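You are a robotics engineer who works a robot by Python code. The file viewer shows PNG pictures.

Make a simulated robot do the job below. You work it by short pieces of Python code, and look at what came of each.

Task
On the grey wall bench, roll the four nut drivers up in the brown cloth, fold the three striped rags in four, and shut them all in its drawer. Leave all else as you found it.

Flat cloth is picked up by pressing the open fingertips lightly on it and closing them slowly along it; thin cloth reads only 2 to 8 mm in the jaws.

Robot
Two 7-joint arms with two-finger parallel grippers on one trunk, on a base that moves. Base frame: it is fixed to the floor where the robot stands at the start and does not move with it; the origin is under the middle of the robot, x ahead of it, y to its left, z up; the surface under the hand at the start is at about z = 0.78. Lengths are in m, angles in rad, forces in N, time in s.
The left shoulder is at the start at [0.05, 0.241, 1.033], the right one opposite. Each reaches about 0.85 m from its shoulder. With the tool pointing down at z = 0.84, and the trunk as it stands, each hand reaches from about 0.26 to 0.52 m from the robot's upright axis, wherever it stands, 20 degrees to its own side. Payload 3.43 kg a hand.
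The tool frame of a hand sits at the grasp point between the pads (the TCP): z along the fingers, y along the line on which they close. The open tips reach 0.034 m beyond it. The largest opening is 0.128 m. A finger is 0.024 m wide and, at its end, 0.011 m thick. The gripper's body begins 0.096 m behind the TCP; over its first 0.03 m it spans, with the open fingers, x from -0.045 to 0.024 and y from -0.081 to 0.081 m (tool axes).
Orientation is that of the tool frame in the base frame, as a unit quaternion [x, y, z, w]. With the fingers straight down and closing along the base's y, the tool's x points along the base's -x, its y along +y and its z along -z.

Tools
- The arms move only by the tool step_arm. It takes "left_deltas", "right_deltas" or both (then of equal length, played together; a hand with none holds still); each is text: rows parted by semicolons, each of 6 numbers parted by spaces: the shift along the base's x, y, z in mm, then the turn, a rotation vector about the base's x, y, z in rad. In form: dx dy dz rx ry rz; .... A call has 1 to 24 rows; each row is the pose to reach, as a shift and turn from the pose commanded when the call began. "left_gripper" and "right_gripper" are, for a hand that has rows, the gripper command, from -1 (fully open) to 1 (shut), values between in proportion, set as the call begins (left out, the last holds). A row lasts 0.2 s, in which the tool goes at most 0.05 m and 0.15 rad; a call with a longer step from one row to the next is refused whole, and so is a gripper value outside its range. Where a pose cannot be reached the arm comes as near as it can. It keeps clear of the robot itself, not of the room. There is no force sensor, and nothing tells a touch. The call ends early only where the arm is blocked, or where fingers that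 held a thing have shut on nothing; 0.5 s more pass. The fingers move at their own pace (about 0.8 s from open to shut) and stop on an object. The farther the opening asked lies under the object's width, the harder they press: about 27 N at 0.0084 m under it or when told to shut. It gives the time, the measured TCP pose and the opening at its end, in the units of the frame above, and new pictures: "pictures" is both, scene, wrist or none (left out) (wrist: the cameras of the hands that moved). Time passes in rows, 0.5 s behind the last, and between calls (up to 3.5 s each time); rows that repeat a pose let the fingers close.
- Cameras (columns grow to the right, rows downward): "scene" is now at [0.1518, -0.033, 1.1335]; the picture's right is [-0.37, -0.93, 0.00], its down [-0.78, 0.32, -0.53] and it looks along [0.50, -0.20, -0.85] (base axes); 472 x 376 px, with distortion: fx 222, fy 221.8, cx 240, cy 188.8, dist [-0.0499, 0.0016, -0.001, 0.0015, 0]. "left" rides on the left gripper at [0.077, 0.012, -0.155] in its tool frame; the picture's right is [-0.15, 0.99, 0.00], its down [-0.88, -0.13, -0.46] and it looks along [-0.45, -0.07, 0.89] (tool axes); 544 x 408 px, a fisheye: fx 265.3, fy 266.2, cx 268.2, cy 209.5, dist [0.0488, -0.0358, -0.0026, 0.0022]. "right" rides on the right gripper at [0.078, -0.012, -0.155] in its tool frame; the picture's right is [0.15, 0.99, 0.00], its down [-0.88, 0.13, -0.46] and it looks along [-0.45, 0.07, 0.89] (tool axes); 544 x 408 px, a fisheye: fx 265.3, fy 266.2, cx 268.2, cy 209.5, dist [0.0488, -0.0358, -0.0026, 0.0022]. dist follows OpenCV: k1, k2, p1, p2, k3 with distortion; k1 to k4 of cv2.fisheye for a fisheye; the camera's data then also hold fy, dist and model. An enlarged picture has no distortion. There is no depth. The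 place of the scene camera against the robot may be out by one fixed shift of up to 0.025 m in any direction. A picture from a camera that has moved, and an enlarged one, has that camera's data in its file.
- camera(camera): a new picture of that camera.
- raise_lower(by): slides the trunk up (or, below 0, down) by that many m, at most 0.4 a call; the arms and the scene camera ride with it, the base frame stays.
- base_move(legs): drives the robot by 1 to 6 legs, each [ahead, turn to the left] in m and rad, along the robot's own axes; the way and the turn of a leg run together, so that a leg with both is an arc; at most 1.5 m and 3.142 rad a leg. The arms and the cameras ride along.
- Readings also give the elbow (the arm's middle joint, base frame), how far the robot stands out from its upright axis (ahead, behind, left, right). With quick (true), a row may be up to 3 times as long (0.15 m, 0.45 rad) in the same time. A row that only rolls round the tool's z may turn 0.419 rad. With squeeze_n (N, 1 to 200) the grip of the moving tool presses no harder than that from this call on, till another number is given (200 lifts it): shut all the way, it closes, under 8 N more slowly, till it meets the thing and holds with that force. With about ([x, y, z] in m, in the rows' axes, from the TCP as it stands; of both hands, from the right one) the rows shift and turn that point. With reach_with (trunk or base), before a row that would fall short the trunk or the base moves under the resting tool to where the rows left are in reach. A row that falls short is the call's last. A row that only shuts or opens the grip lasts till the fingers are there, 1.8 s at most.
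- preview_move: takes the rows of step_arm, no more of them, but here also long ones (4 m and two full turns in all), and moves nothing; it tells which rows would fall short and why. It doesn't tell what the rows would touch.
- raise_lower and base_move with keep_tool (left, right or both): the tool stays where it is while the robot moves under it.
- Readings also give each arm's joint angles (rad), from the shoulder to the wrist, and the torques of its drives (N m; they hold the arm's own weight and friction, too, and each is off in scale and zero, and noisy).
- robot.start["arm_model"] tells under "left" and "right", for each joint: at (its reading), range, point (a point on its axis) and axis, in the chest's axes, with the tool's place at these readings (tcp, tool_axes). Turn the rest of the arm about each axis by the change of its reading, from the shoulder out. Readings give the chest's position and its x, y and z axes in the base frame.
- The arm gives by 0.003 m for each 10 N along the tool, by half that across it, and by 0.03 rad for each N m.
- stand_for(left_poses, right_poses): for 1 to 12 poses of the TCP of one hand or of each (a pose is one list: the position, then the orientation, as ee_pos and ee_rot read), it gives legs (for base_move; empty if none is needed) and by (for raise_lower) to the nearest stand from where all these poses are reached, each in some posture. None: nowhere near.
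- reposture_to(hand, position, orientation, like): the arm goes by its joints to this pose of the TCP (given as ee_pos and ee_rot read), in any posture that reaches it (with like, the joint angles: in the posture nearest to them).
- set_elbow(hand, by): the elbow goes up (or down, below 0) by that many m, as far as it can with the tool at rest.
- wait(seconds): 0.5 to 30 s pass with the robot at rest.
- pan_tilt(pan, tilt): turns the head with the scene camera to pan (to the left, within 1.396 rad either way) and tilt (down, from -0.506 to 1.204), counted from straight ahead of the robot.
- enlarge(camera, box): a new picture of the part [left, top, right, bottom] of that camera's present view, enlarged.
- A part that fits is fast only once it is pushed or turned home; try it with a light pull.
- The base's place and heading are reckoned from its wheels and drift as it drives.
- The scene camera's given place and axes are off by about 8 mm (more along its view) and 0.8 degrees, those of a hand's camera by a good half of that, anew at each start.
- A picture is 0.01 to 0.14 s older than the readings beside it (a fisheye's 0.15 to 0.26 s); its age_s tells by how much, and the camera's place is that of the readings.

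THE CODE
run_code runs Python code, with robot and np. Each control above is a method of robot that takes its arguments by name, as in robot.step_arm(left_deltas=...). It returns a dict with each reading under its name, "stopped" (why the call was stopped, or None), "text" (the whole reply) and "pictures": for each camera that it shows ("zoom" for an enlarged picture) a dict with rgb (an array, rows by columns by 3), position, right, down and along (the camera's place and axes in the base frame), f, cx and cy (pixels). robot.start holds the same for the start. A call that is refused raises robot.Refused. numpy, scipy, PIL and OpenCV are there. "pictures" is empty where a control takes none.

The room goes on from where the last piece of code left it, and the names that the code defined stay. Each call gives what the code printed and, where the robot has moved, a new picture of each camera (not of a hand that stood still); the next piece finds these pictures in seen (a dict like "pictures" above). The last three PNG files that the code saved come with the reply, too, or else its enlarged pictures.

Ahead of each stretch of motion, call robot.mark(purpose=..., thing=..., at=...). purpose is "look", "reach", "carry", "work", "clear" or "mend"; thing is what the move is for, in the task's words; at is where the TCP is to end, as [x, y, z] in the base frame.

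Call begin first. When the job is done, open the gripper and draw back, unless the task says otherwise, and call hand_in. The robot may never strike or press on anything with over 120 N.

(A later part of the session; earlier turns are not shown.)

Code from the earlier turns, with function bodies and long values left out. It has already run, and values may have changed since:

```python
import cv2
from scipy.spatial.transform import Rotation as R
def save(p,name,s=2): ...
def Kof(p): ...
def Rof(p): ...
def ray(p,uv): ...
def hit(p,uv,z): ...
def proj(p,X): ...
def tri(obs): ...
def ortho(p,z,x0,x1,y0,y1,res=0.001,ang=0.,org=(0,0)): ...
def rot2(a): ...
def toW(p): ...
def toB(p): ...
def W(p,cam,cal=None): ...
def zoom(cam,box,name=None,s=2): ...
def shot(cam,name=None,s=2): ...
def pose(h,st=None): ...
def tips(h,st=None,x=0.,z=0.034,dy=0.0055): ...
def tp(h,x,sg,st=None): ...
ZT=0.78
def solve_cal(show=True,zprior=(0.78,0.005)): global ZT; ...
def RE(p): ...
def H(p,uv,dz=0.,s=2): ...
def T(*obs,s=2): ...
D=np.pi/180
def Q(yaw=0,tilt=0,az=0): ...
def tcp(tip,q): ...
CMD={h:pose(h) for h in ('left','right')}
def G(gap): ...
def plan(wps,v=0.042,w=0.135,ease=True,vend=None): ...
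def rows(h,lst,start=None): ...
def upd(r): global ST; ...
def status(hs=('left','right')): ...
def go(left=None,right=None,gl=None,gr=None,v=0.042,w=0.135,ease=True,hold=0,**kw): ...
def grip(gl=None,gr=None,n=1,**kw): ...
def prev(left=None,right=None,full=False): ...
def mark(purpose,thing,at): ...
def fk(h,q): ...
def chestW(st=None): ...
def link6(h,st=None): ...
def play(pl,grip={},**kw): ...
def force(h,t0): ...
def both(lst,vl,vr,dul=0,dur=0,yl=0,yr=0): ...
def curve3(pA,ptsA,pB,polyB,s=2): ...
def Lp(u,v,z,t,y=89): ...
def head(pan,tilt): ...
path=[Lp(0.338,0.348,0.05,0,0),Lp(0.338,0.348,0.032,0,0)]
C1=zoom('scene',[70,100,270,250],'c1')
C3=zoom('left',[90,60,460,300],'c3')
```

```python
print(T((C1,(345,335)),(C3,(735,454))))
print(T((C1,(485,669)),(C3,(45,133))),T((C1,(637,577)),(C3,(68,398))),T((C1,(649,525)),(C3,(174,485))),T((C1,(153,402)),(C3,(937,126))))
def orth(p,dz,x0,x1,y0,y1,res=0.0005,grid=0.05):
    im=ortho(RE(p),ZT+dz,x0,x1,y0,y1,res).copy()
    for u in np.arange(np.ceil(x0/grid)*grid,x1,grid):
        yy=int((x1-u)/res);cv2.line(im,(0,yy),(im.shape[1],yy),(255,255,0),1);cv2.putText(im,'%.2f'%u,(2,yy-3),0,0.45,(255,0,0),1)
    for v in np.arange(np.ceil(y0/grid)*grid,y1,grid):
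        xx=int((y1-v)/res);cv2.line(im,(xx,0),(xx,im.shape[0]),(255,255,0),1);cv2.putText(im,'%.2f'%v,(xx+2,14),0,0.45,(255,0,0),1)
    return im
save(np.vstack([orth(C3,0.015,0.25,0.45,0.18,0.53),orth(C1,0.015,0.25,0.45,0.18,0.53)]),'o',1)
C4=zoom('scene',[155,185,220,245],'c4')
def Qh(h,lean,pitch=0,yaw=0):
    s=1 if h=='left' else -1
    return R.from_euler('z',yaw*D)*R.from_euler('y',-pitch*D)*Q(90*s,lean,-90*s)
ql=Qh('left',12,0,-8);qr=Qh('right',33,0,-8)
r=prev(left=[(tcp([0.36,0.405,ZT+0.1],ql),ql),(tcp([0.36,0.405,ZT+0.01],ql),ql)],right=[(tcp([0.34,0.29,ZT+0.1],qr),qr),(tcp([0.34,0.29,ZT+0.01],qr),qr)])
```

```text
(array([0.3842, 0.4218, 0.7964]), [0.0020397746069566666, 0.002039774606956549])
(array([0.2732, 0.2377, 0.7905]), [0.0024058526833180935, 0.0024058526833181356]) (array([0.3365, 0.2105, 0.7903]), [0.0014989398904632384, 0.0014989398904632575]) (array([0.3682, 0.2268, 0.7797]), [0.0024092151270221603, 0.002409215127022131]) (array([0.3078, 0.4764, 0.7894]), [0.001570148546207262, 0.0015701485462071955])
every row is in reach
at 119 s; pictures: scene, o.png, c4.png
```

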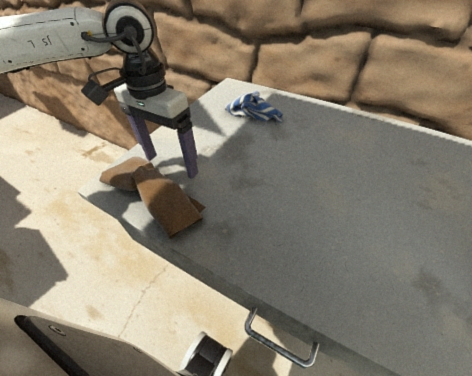

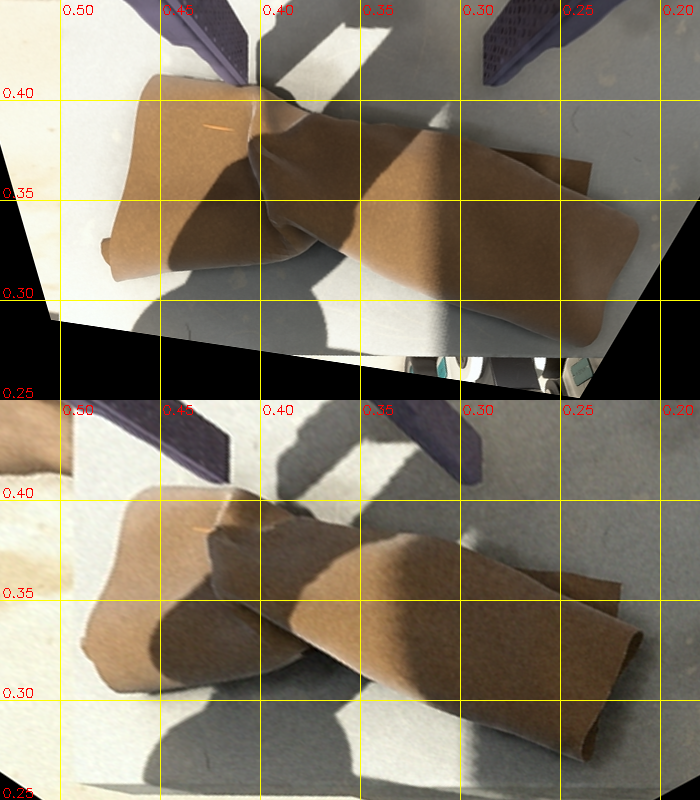

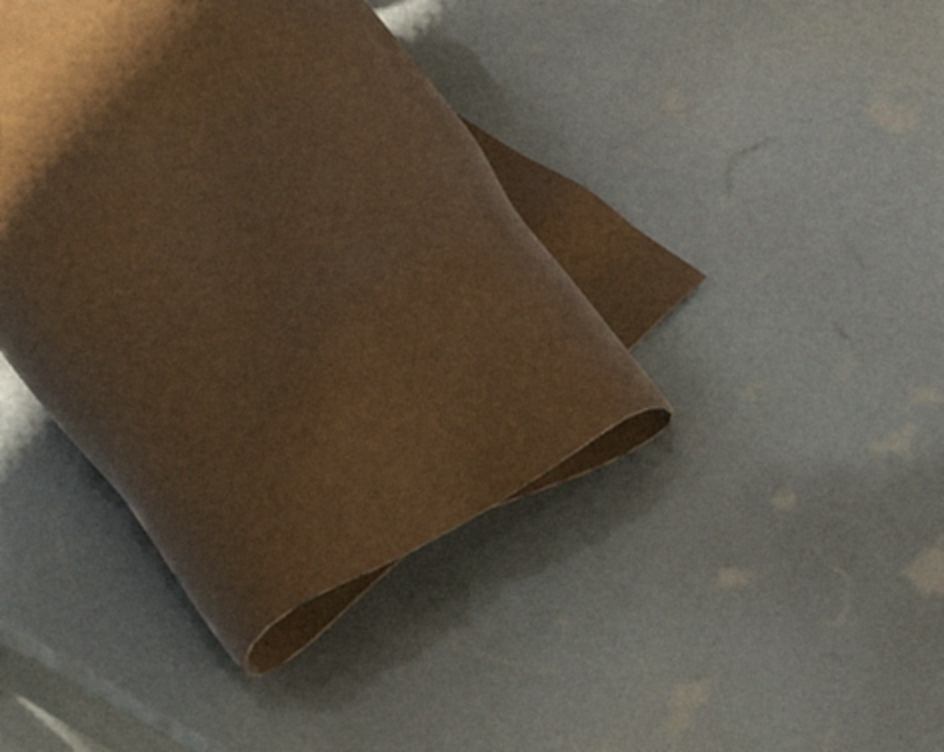

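```python
ql=Qh('left',12,0,-11);qr=Qh('right',33,0,-13)
gL=tcp([0.372,0.412,ZT+0.007],ql);gR=tcp([0.341,0.292,ZT+0.011],qr)
mark('mend','regrip the roll of nut drivers at both ends',gR)
go(left=[Lp(0.41,0.36,0.07,0,15),(gL+[0.005,0.0,0.075],Q(60)),(gL+[0,0.01,0.05],ql)],right=[(tcp([0.38,-0.15,ZT+0.12],Q(-70)),Q(-70)),(gR+[0.02,-0.12,0.09],Qh('right',25,0,-10)),(gR+[0,-0.025,0.045],qr)],gl=0.085,gr=0.09)
status()
C1=zoom('scene',[70,110,270,260],'c1')
C2=zoom('right',[120,0,430,260],'c2')
C3=zoom('left',[120,0,430,260],'c3')
```

```text
left pos [0.3734 0.4292 0.8687] err mm [ 0.1  0.2 -0.1] rot err 0.006 gap 0.0842 q [2.004, 1.477, -1.824, 1.789, -1.279, 1.709, -1.422]
right pos [0.336  0.2495 0.8629] err mm [-0.9  0.5 -0.2] rot err 0.003 gap 0.0896 q [1.904, -0.171, -1.751, 1.634, -1.538, 0.808, 0.536]
t 122.5 chest z 1.0326
at 122 s; pictures: scene, right, left, c1.png, c2.png, c3.png
```

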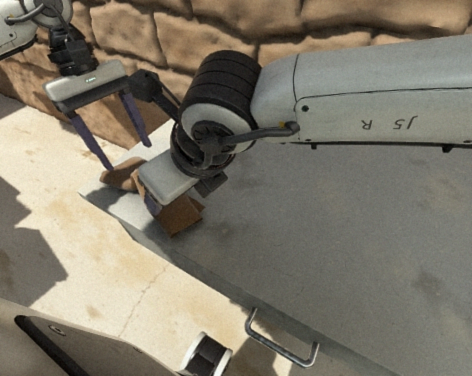

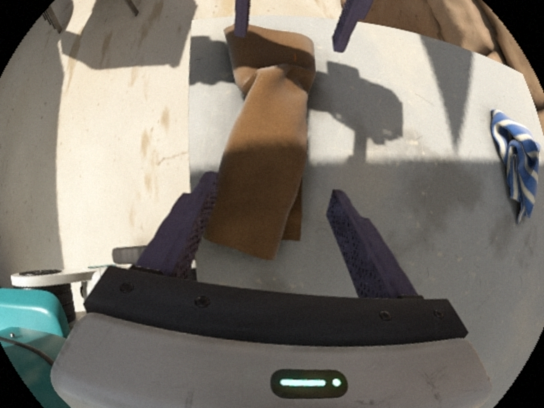

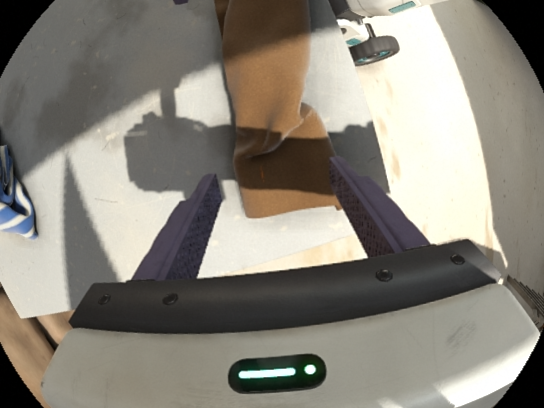

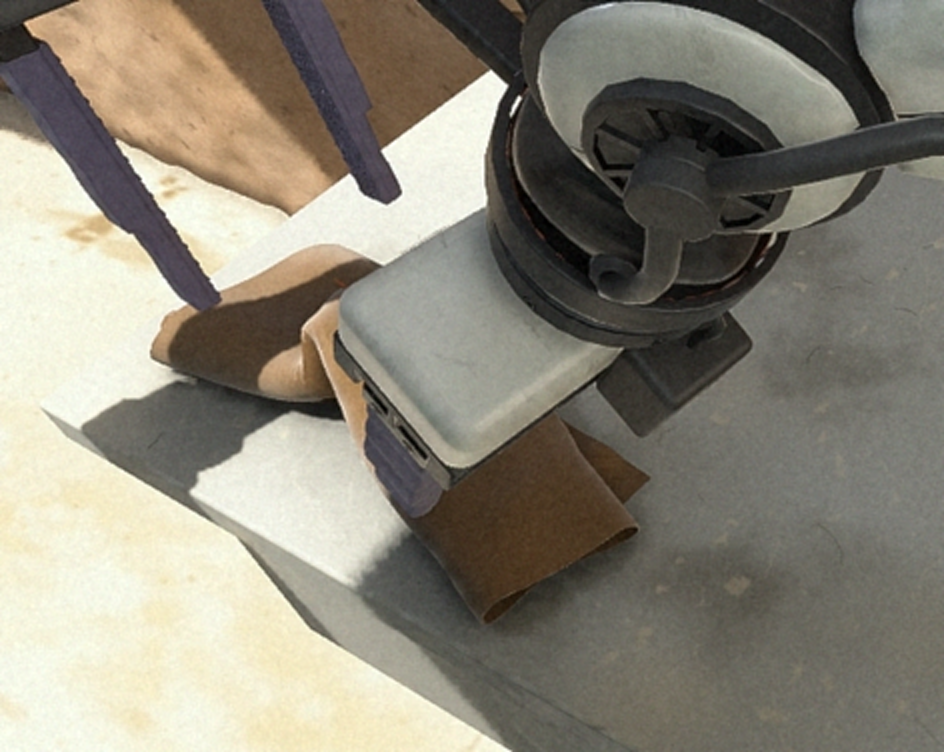

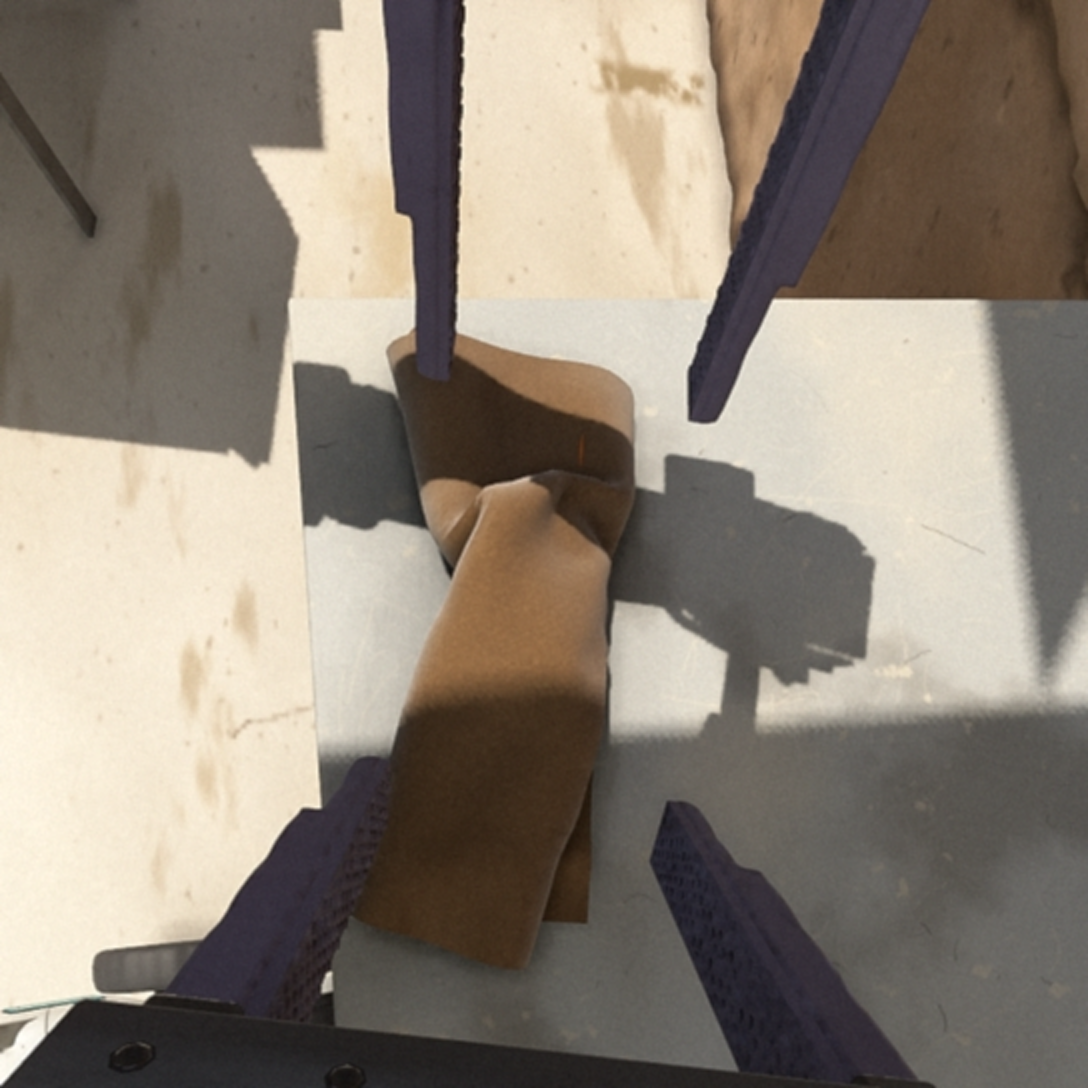

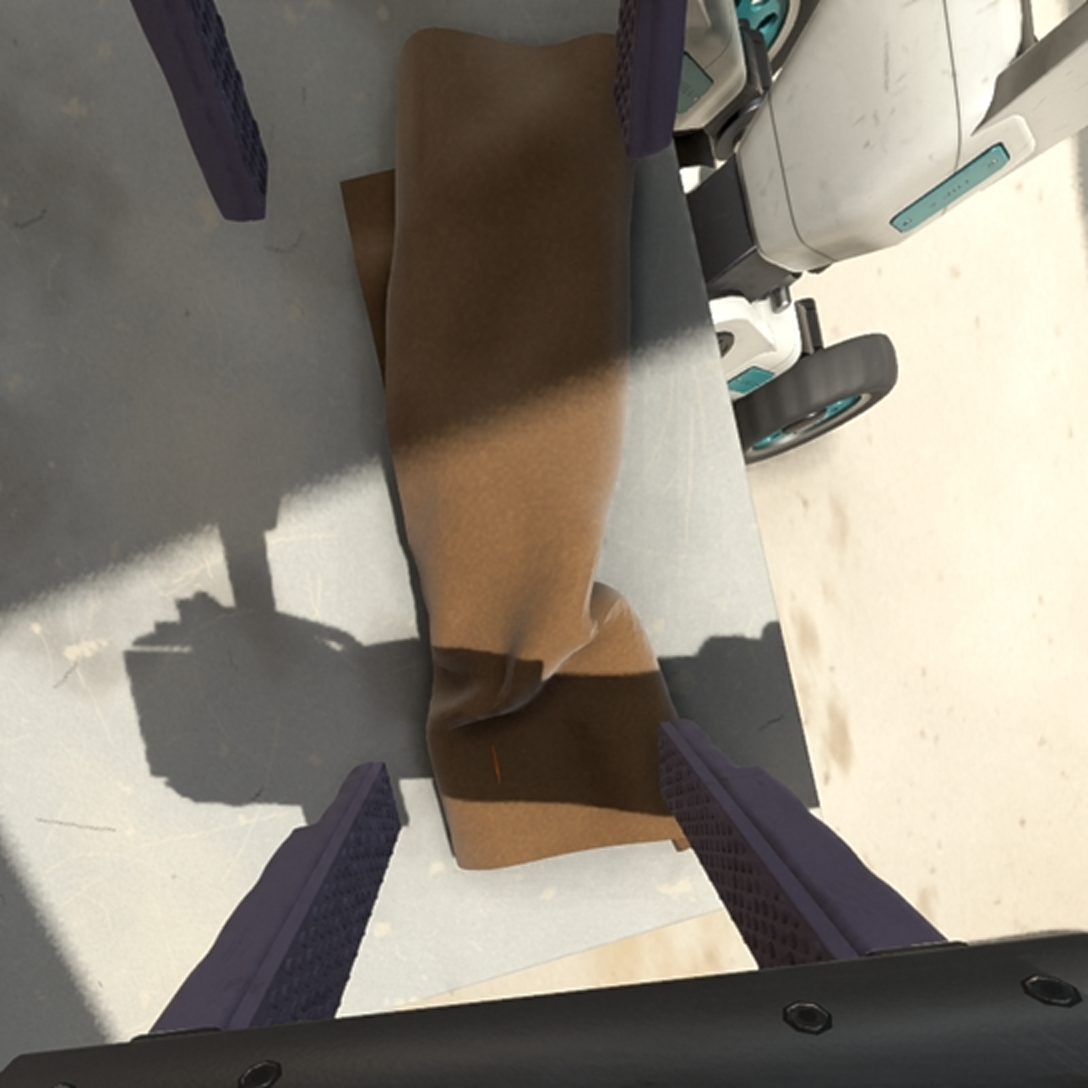

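```python
gL=tcp([0.373,0.419,ZT+0.007],ql);gR=tcp([0.341,0.292,ZT+0.0105],qr)
go(left=[(gL,ql)],right=[(gR,qr)],v=0.016)
status()
grip(gl=0,gr=0,squeeze_n=14)
status()
C2=zoom('right',[120,0,430,260],'c2')
C3=zoom('left',[120,0,430,260],'c3')
```

```text
left pos [0.3747 0.4258 0.8364] err mm [ 0.4 -0.1 17.6] rot err 0.042 gap 0.0846 q [1.922, 1.45, -1.85, 1.78, -1.309, 1.644, -1.424]
right pos [0.337  0.2739 0.8179] err mm [ 0.2 -0.1  0.3] rot err 0.004 gap 0.0896 q [1.819, -0.272, -1.827, 1.527, -1.609, 0.749, 0.55]
t 124.5 chest z 1.0326
left pos [0.3741 0.4261 0.8195] err mm [-0.3  0.1  0.7] rot err 0.007 gap 0.0245 q [1.899, 1.496, -1.862, 1.822, -1.33, 1.566, -1.442]
right pos [0.3374 0.2747 0.8176] err mm [0.6 0.8 0. ] rot err 0.005 gap 0.0277 q [1.819, -0.269, -1.826, 1.534, -1.613, 0.747, 0.553]
t 128.2 chest z 1.0326
at 128 s; pictures: scene, right, left, c2.png, c3.png
```

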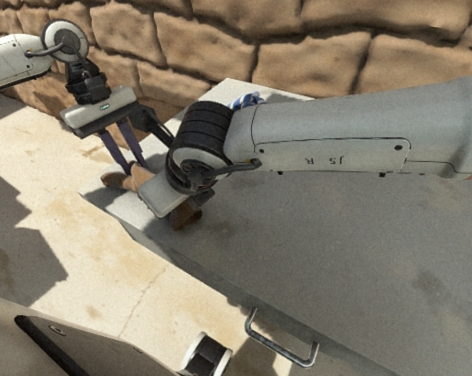

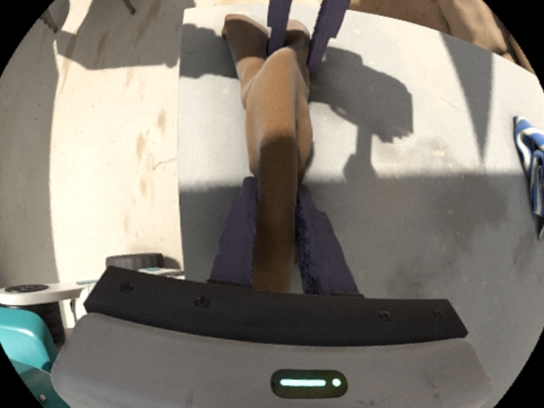

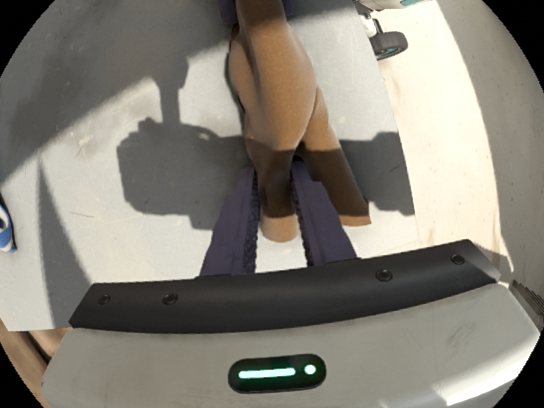

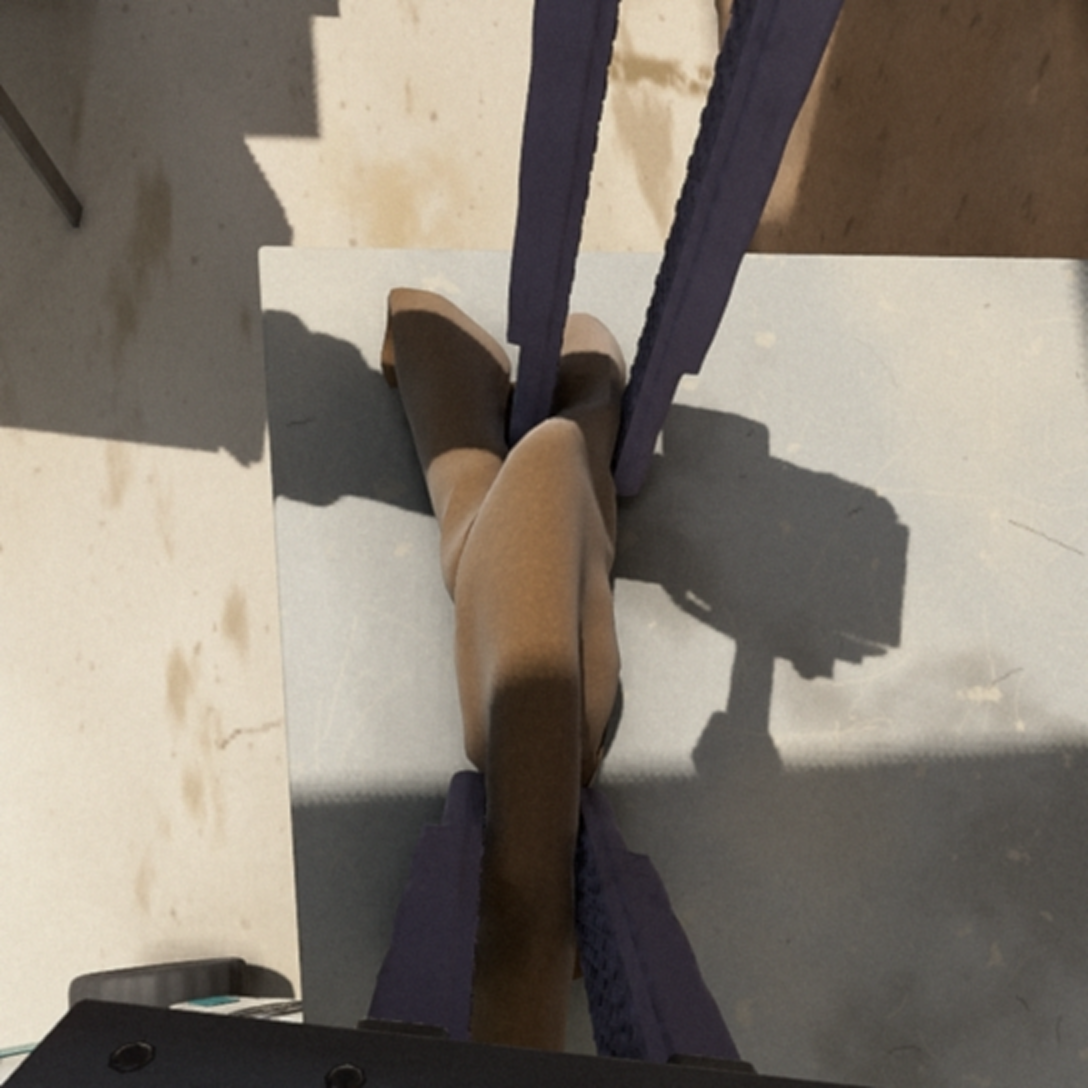

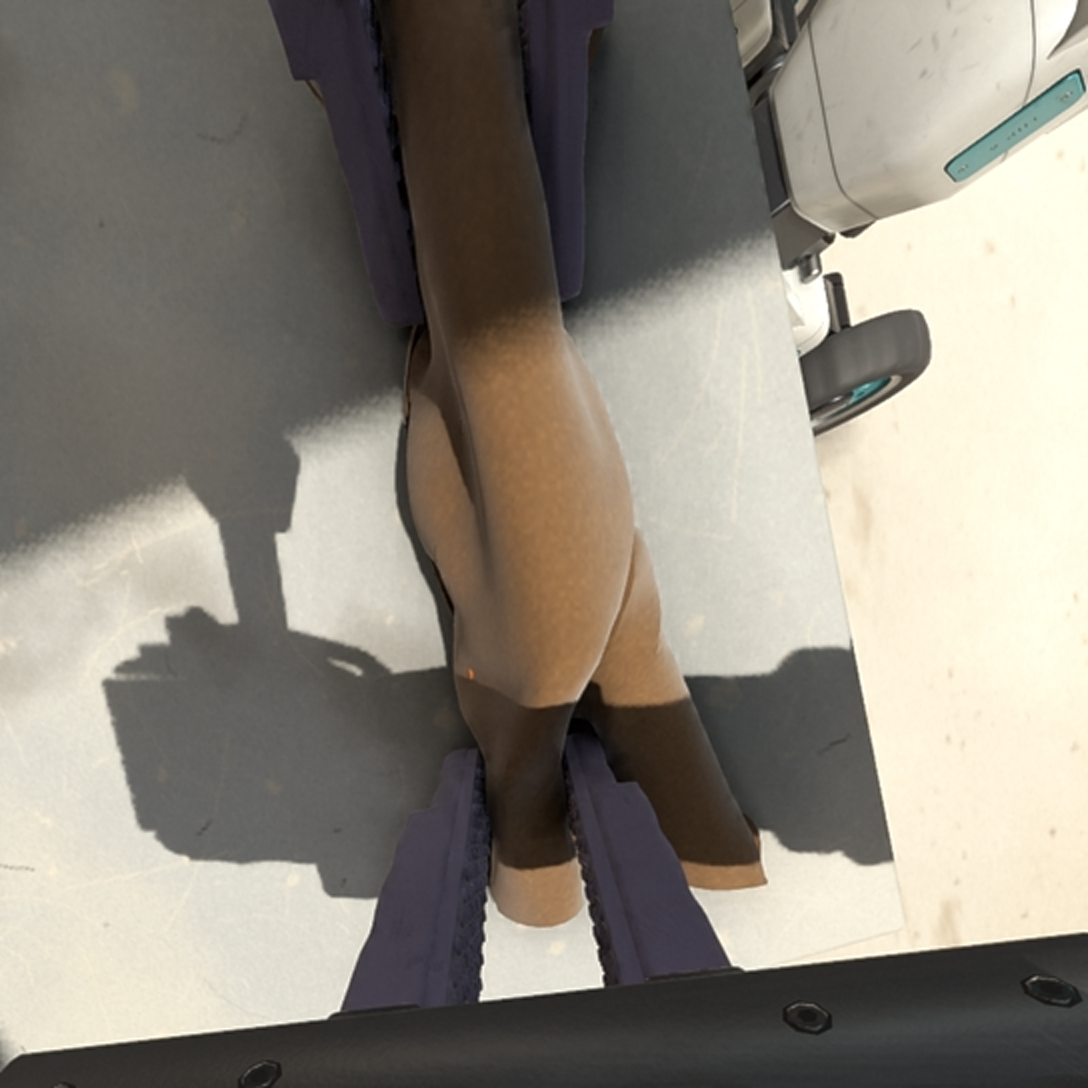

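```python
save(np.vstack([orth(C3,0.012,0.25,0.45,0.18,0.53),orth(C2,0.012,0.25,0.45,0.18,0.53)]),'o',1)
C1=zoom('scene',[85,150,165,210],'c1')
```

```text
at 128 s; pictures: o.png, c1.png
```

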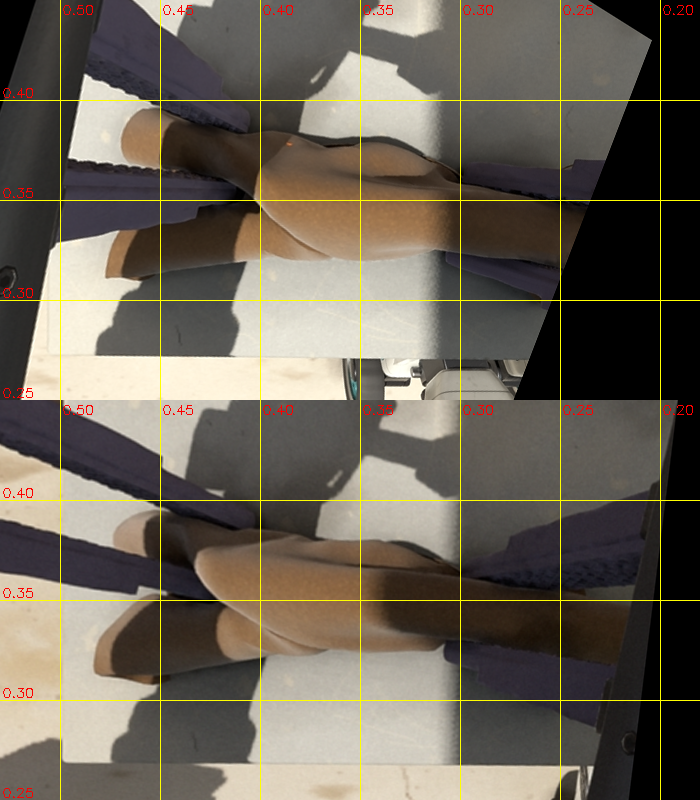

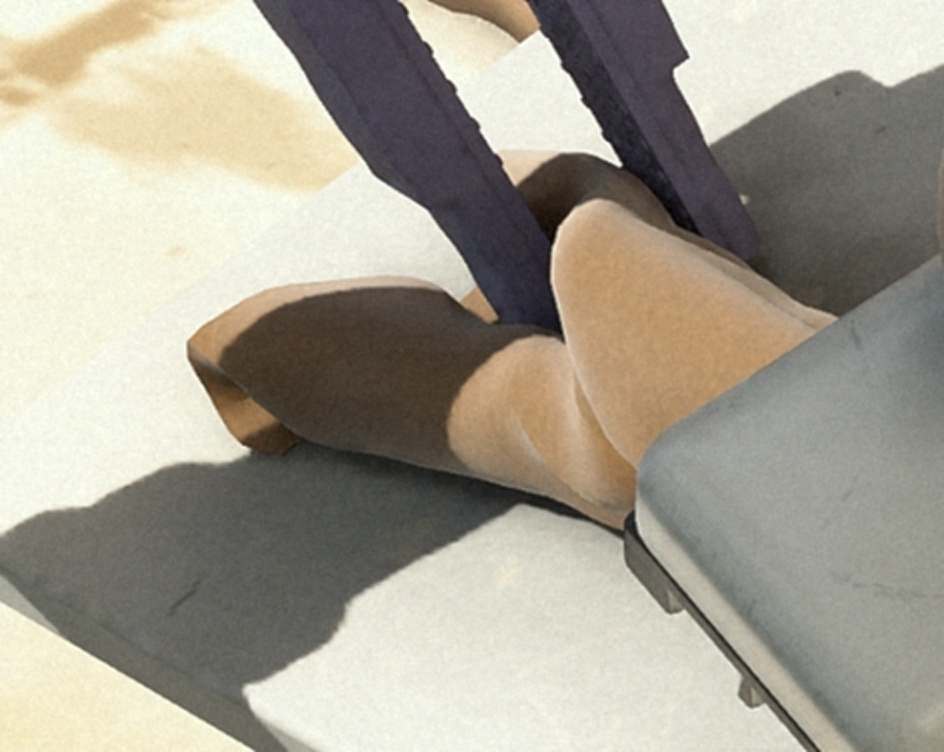

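```python
ql=Qh('left',12,0,-5); g0=CMD['left'][0]
gL=tcp([0.355,0.414,ZT+0.007],ql)
mark('mend','gather both handles at the left end of the roll',gL)
grip(gl=0.033)
go(left=[(g0+[0,0.008,0.04],CMD['left'][1])],v=0.022)
go(left=[(gL+[0,0.008,0.042],ql),(gL+[0,0.006,0.03],ql),(gL,ql)],gl=0.108,v=[0.008,0.012,0.012])
status(['left'])
C3=zoom('left',[120,0,430,260],'c3')
```

```text
left pos [0.3554 0.4209 0.819 ] err mm [-0.2 -0.2  0.2] rot err 0.004 gap 0.1084 q [1.871, 1.567, -1.817, 1.913, -1.347, 1.564, -1.309]
t 132.1 chest z 1.0326
at 132 s; pictures: scene, left, c3.png
```

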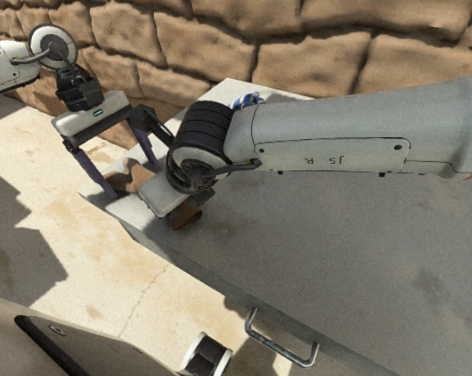

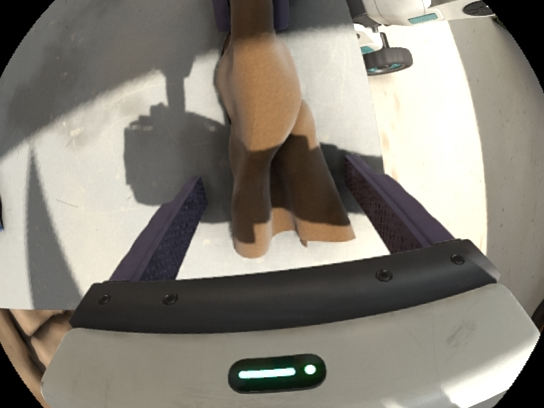

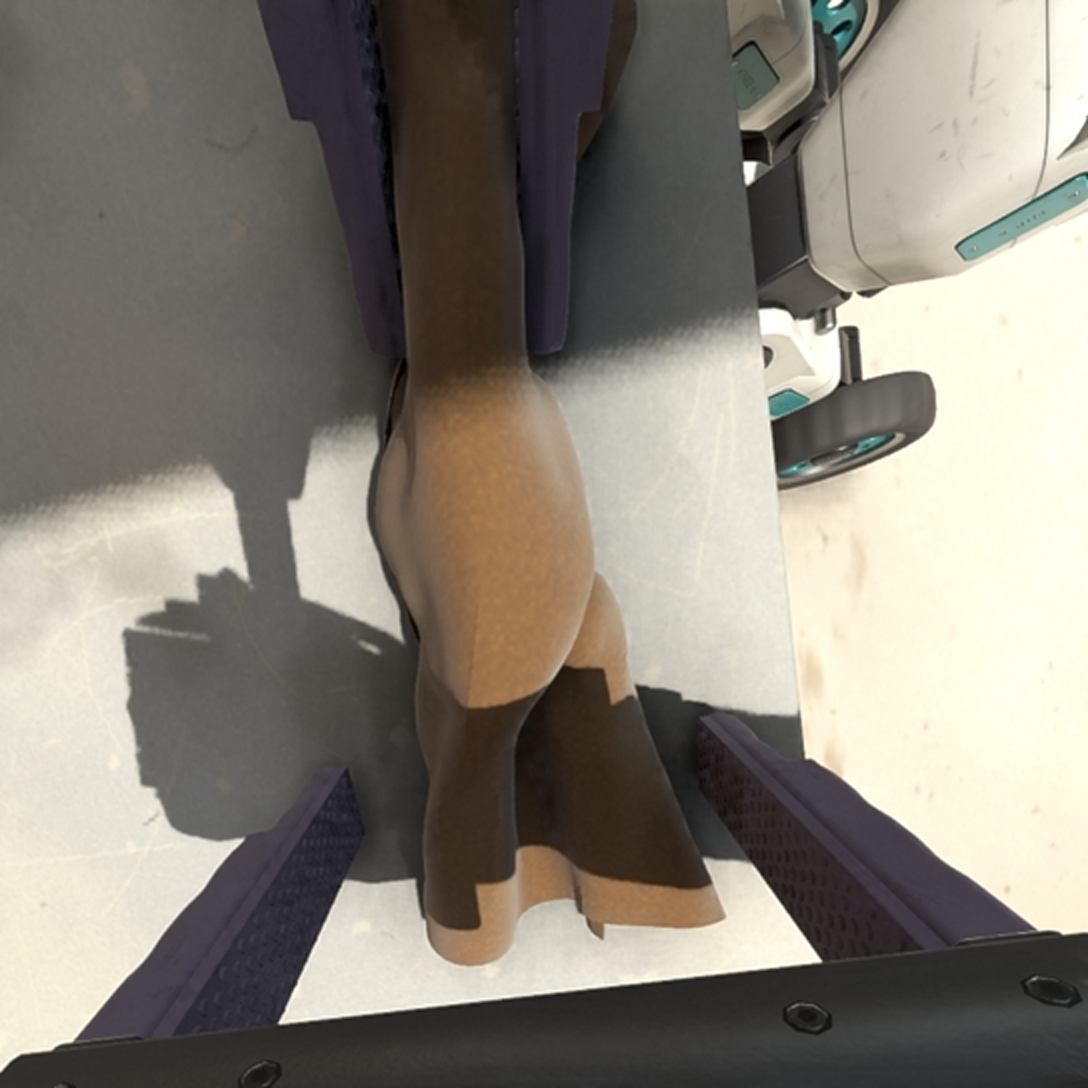

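```python
grip(gl=0,squeeze_n=10)
status()
def rigid(lst,c0):
    out={h:[] for h in CMD}
    for c,yaw,pitch in lst:
        Rz=R.from_euler('y',-pitch*D)*R.from_euler('z',yaw*D)
        for h in CMD:
            p0,q0=REF[h]; out[h].append((np.array(c)+Rz.apply(p0-c0),Rz*q0))
    return out
REF=dict(CMD); c0=np.array([0.348,0.353,ZT+0.008])
a=rigid([((0.355,0.35,ZT+0.05),0,0),((0.38,0.27,ZT+0.10),3,0),((0.42,0.0,ZT+0.11),7,0)],c0)
mark('mend','carry the roll of nut drivers to the middle',a['right'][-1][0])
go(**a,v=[0.02,0.03,0.035])
status()
mark('look','roll of nut drivers',CMD['right'][0])
S=head(0,0.85)
C1=zoom('scene',[120,110,350,290],'c1')
C2=zoom('right',[120,0,430,260],'c2')
C3=zoom('left',[120,0,430,260],'c3')
```

```text
left pos [0.3555 0.4213 0.8192] err mm [-0.1  0.3  0.4] rot err 0.004 gap 0.0436 q [1.866, 1.569, -1.81, 1.913, -1.347, 1.564, -1.306]
right pos [0.3369 0.2751 0.8179] err mm [0.1 1.1 0.3] rot err 0.007 gap 0.0234 q [1.819, -0.267, -1.826, 1.536, -1.616, 0.744, 0.555]
t 137.5 chest z 1.0325
NOTE ['stopped in row 5 (left hand): the held thing left the tool; the commanded pose is now the measured one']
STOPPED stopped in row 5 (left hand): the held thing left the tool; the commanded pose is now the measured one
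left pos [0.3737 0.3852 0.8938] err mm [-45.5 316.7 -27. ] rot err 0.094 gap 0.0256 q [1.939, 1.436, -1.674, 1.892, -1.246, 1.717, -1.124]
right pos [0.3592 0.2385 0.8914] err mm [-59.3 318.4 -28.2] rot err 0.098 gap 0.0234 q [1.897, -0.112, -1.684, 1.59, -1.452, 0.88, 0.377]
t 139.2 chest z 1.0325
Traceback (most recent call last):
  File "code49", line 14, in <module>
    go(**a,v=[0.02,0.03,0.035])
    ~~^^^^^^^^^^^^^^^^^^^^^^^^^
  File "code11", line 73, in go
    return play(pl,{h:g for h,g in(('left',gl),('right',gr)) if g is not None},**kw)
  File "code15", line 15, in play
    raise RuntimeError('stopped')
RuntimeError: stopped
at 139 s; pictures: scene, right, left
```

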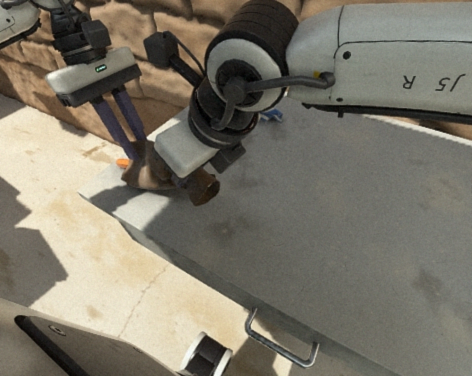

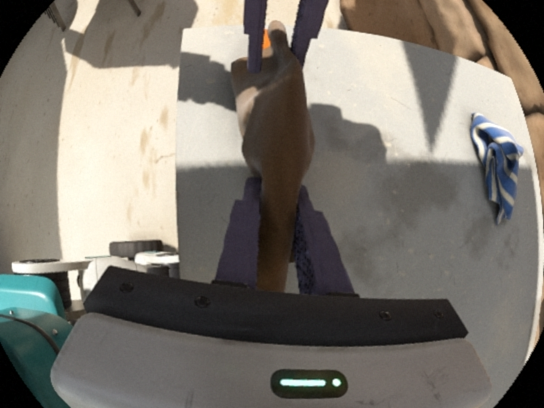

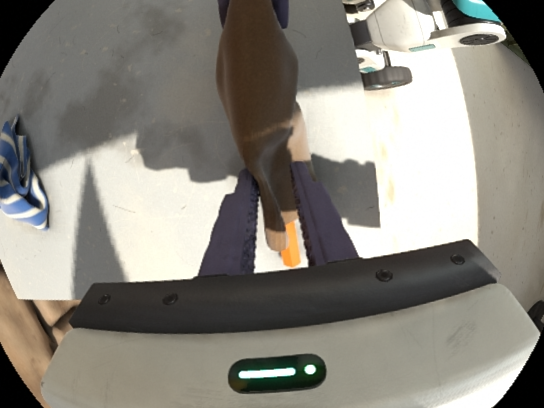

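```python
C1=zoom('scene',[100,125,230,225],'c1')
C2=zoom('right',[200,0,350,150],'c2')
C3=zoom('left',[200,100,360,280],'c3')
```

```text
at 145 s; pictures: c1.png, c2.png, c3.png
```

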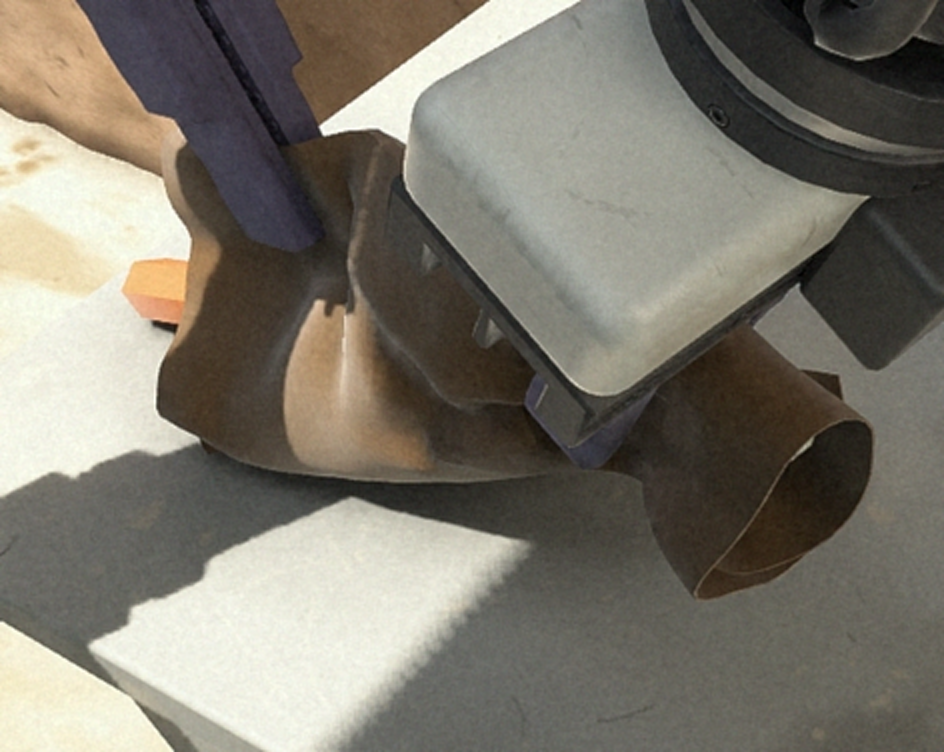

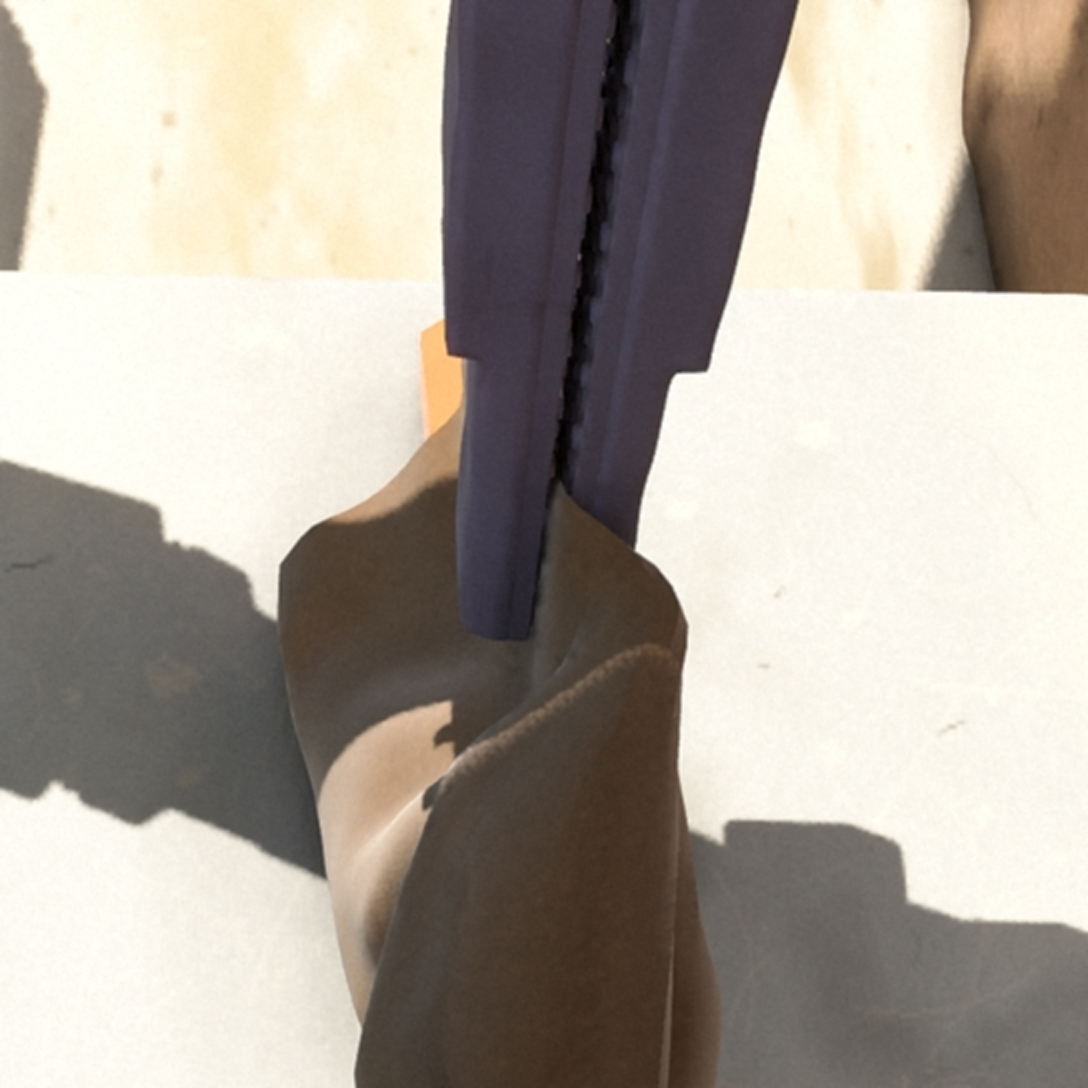

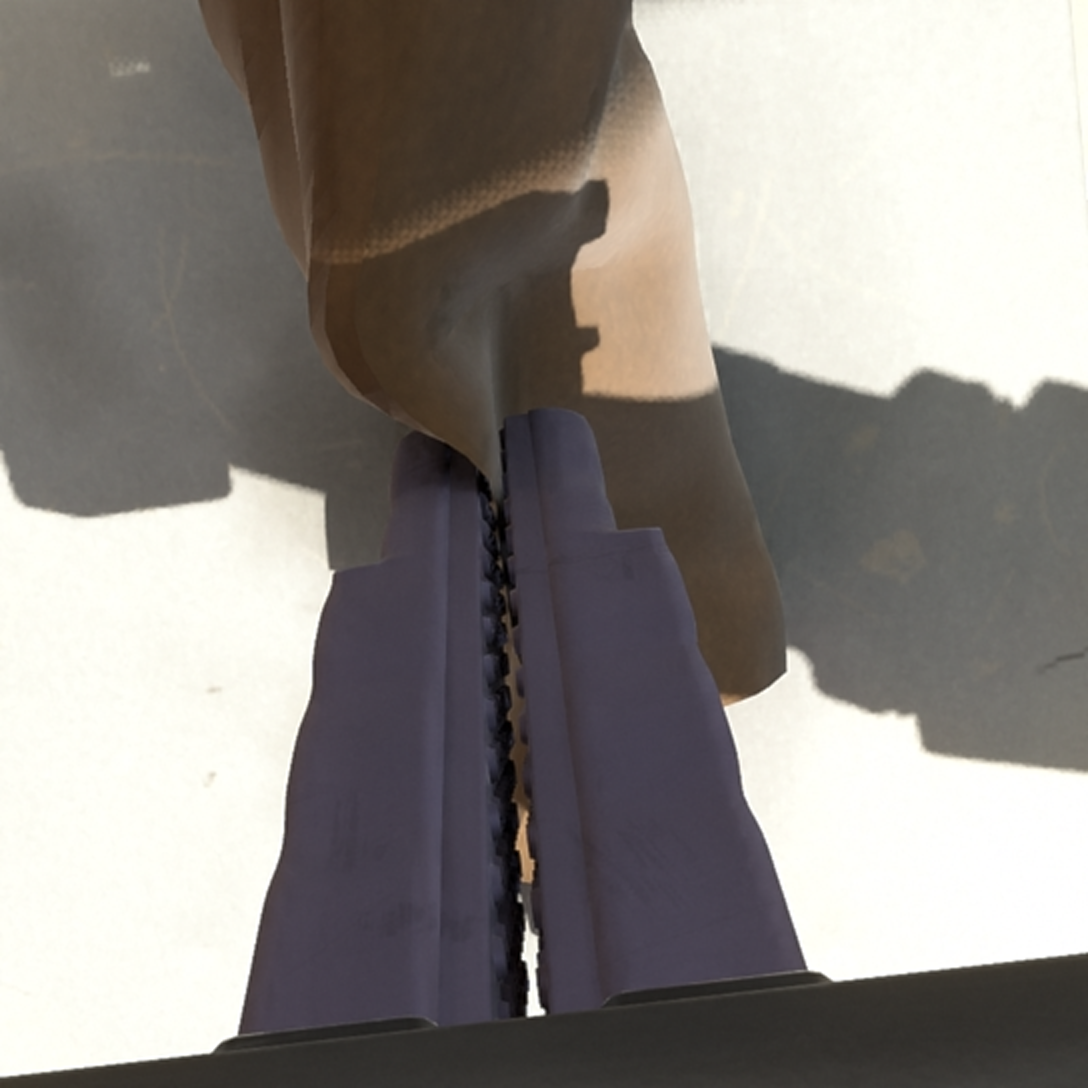

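```python
r=robot.wait(seconds=0.5) if False else None
REF=dict(CMD); c0=(REF['left'][0]+REF['left'][1].apply([0,0,.034])+REF['right'][0]+REF['right'][1].apply([0,0,.034]))/2; print(c0)
a=rigid([((c0[0]+0.003,c0[1]+0.005,ZT+0.035),0,0),((c0[0]+0.01,c0[1]-0.01,ZT+0.016),0,0),((0.41,0.2,ZT+0.016),1,0),((0.45,0.01,ZT+0.016),2,0)],c0)
mark('mend','slide the roll of nut drivers to the middle',a['right'][-1][0])
go(**a,v=[0.018,0.015,0.028,0.028],gl=0,gr=0,squeeze_n=14)
status()
mark('look','roll of nut drivers',CMD['right'][0])
S=head(0,0.85)
C1=zoom('scene',[100,110,330,290],'c1')
C2=zoom('right',[120,0,430,260],'c2')
C3=zoom('left',[120,0,430,290],'c3')
```

```text
[0.3681 0.3174 0.8617]
left pos [0.4531 0.0783 0.8292] err mm [-0.2  0.3  2.5] rot err 0.005 gap 0.0022 q [1.761, 0.567, -1.726, 1.751, -1.339, 1.304, -0.442]
right pos [ 0.4423 -0.0694  0.8257] err mm [-1.5 -0.3  1.4] rot err 0.009 gap 0.0238 q [1.742, 0.827, -1.812, 1.955, -1.292, 0.873, -0.389]
t 148.4 chest z 1.0325
at 150 s; pictures: scene, right, left, c1.png, c2.png, c3.png
```

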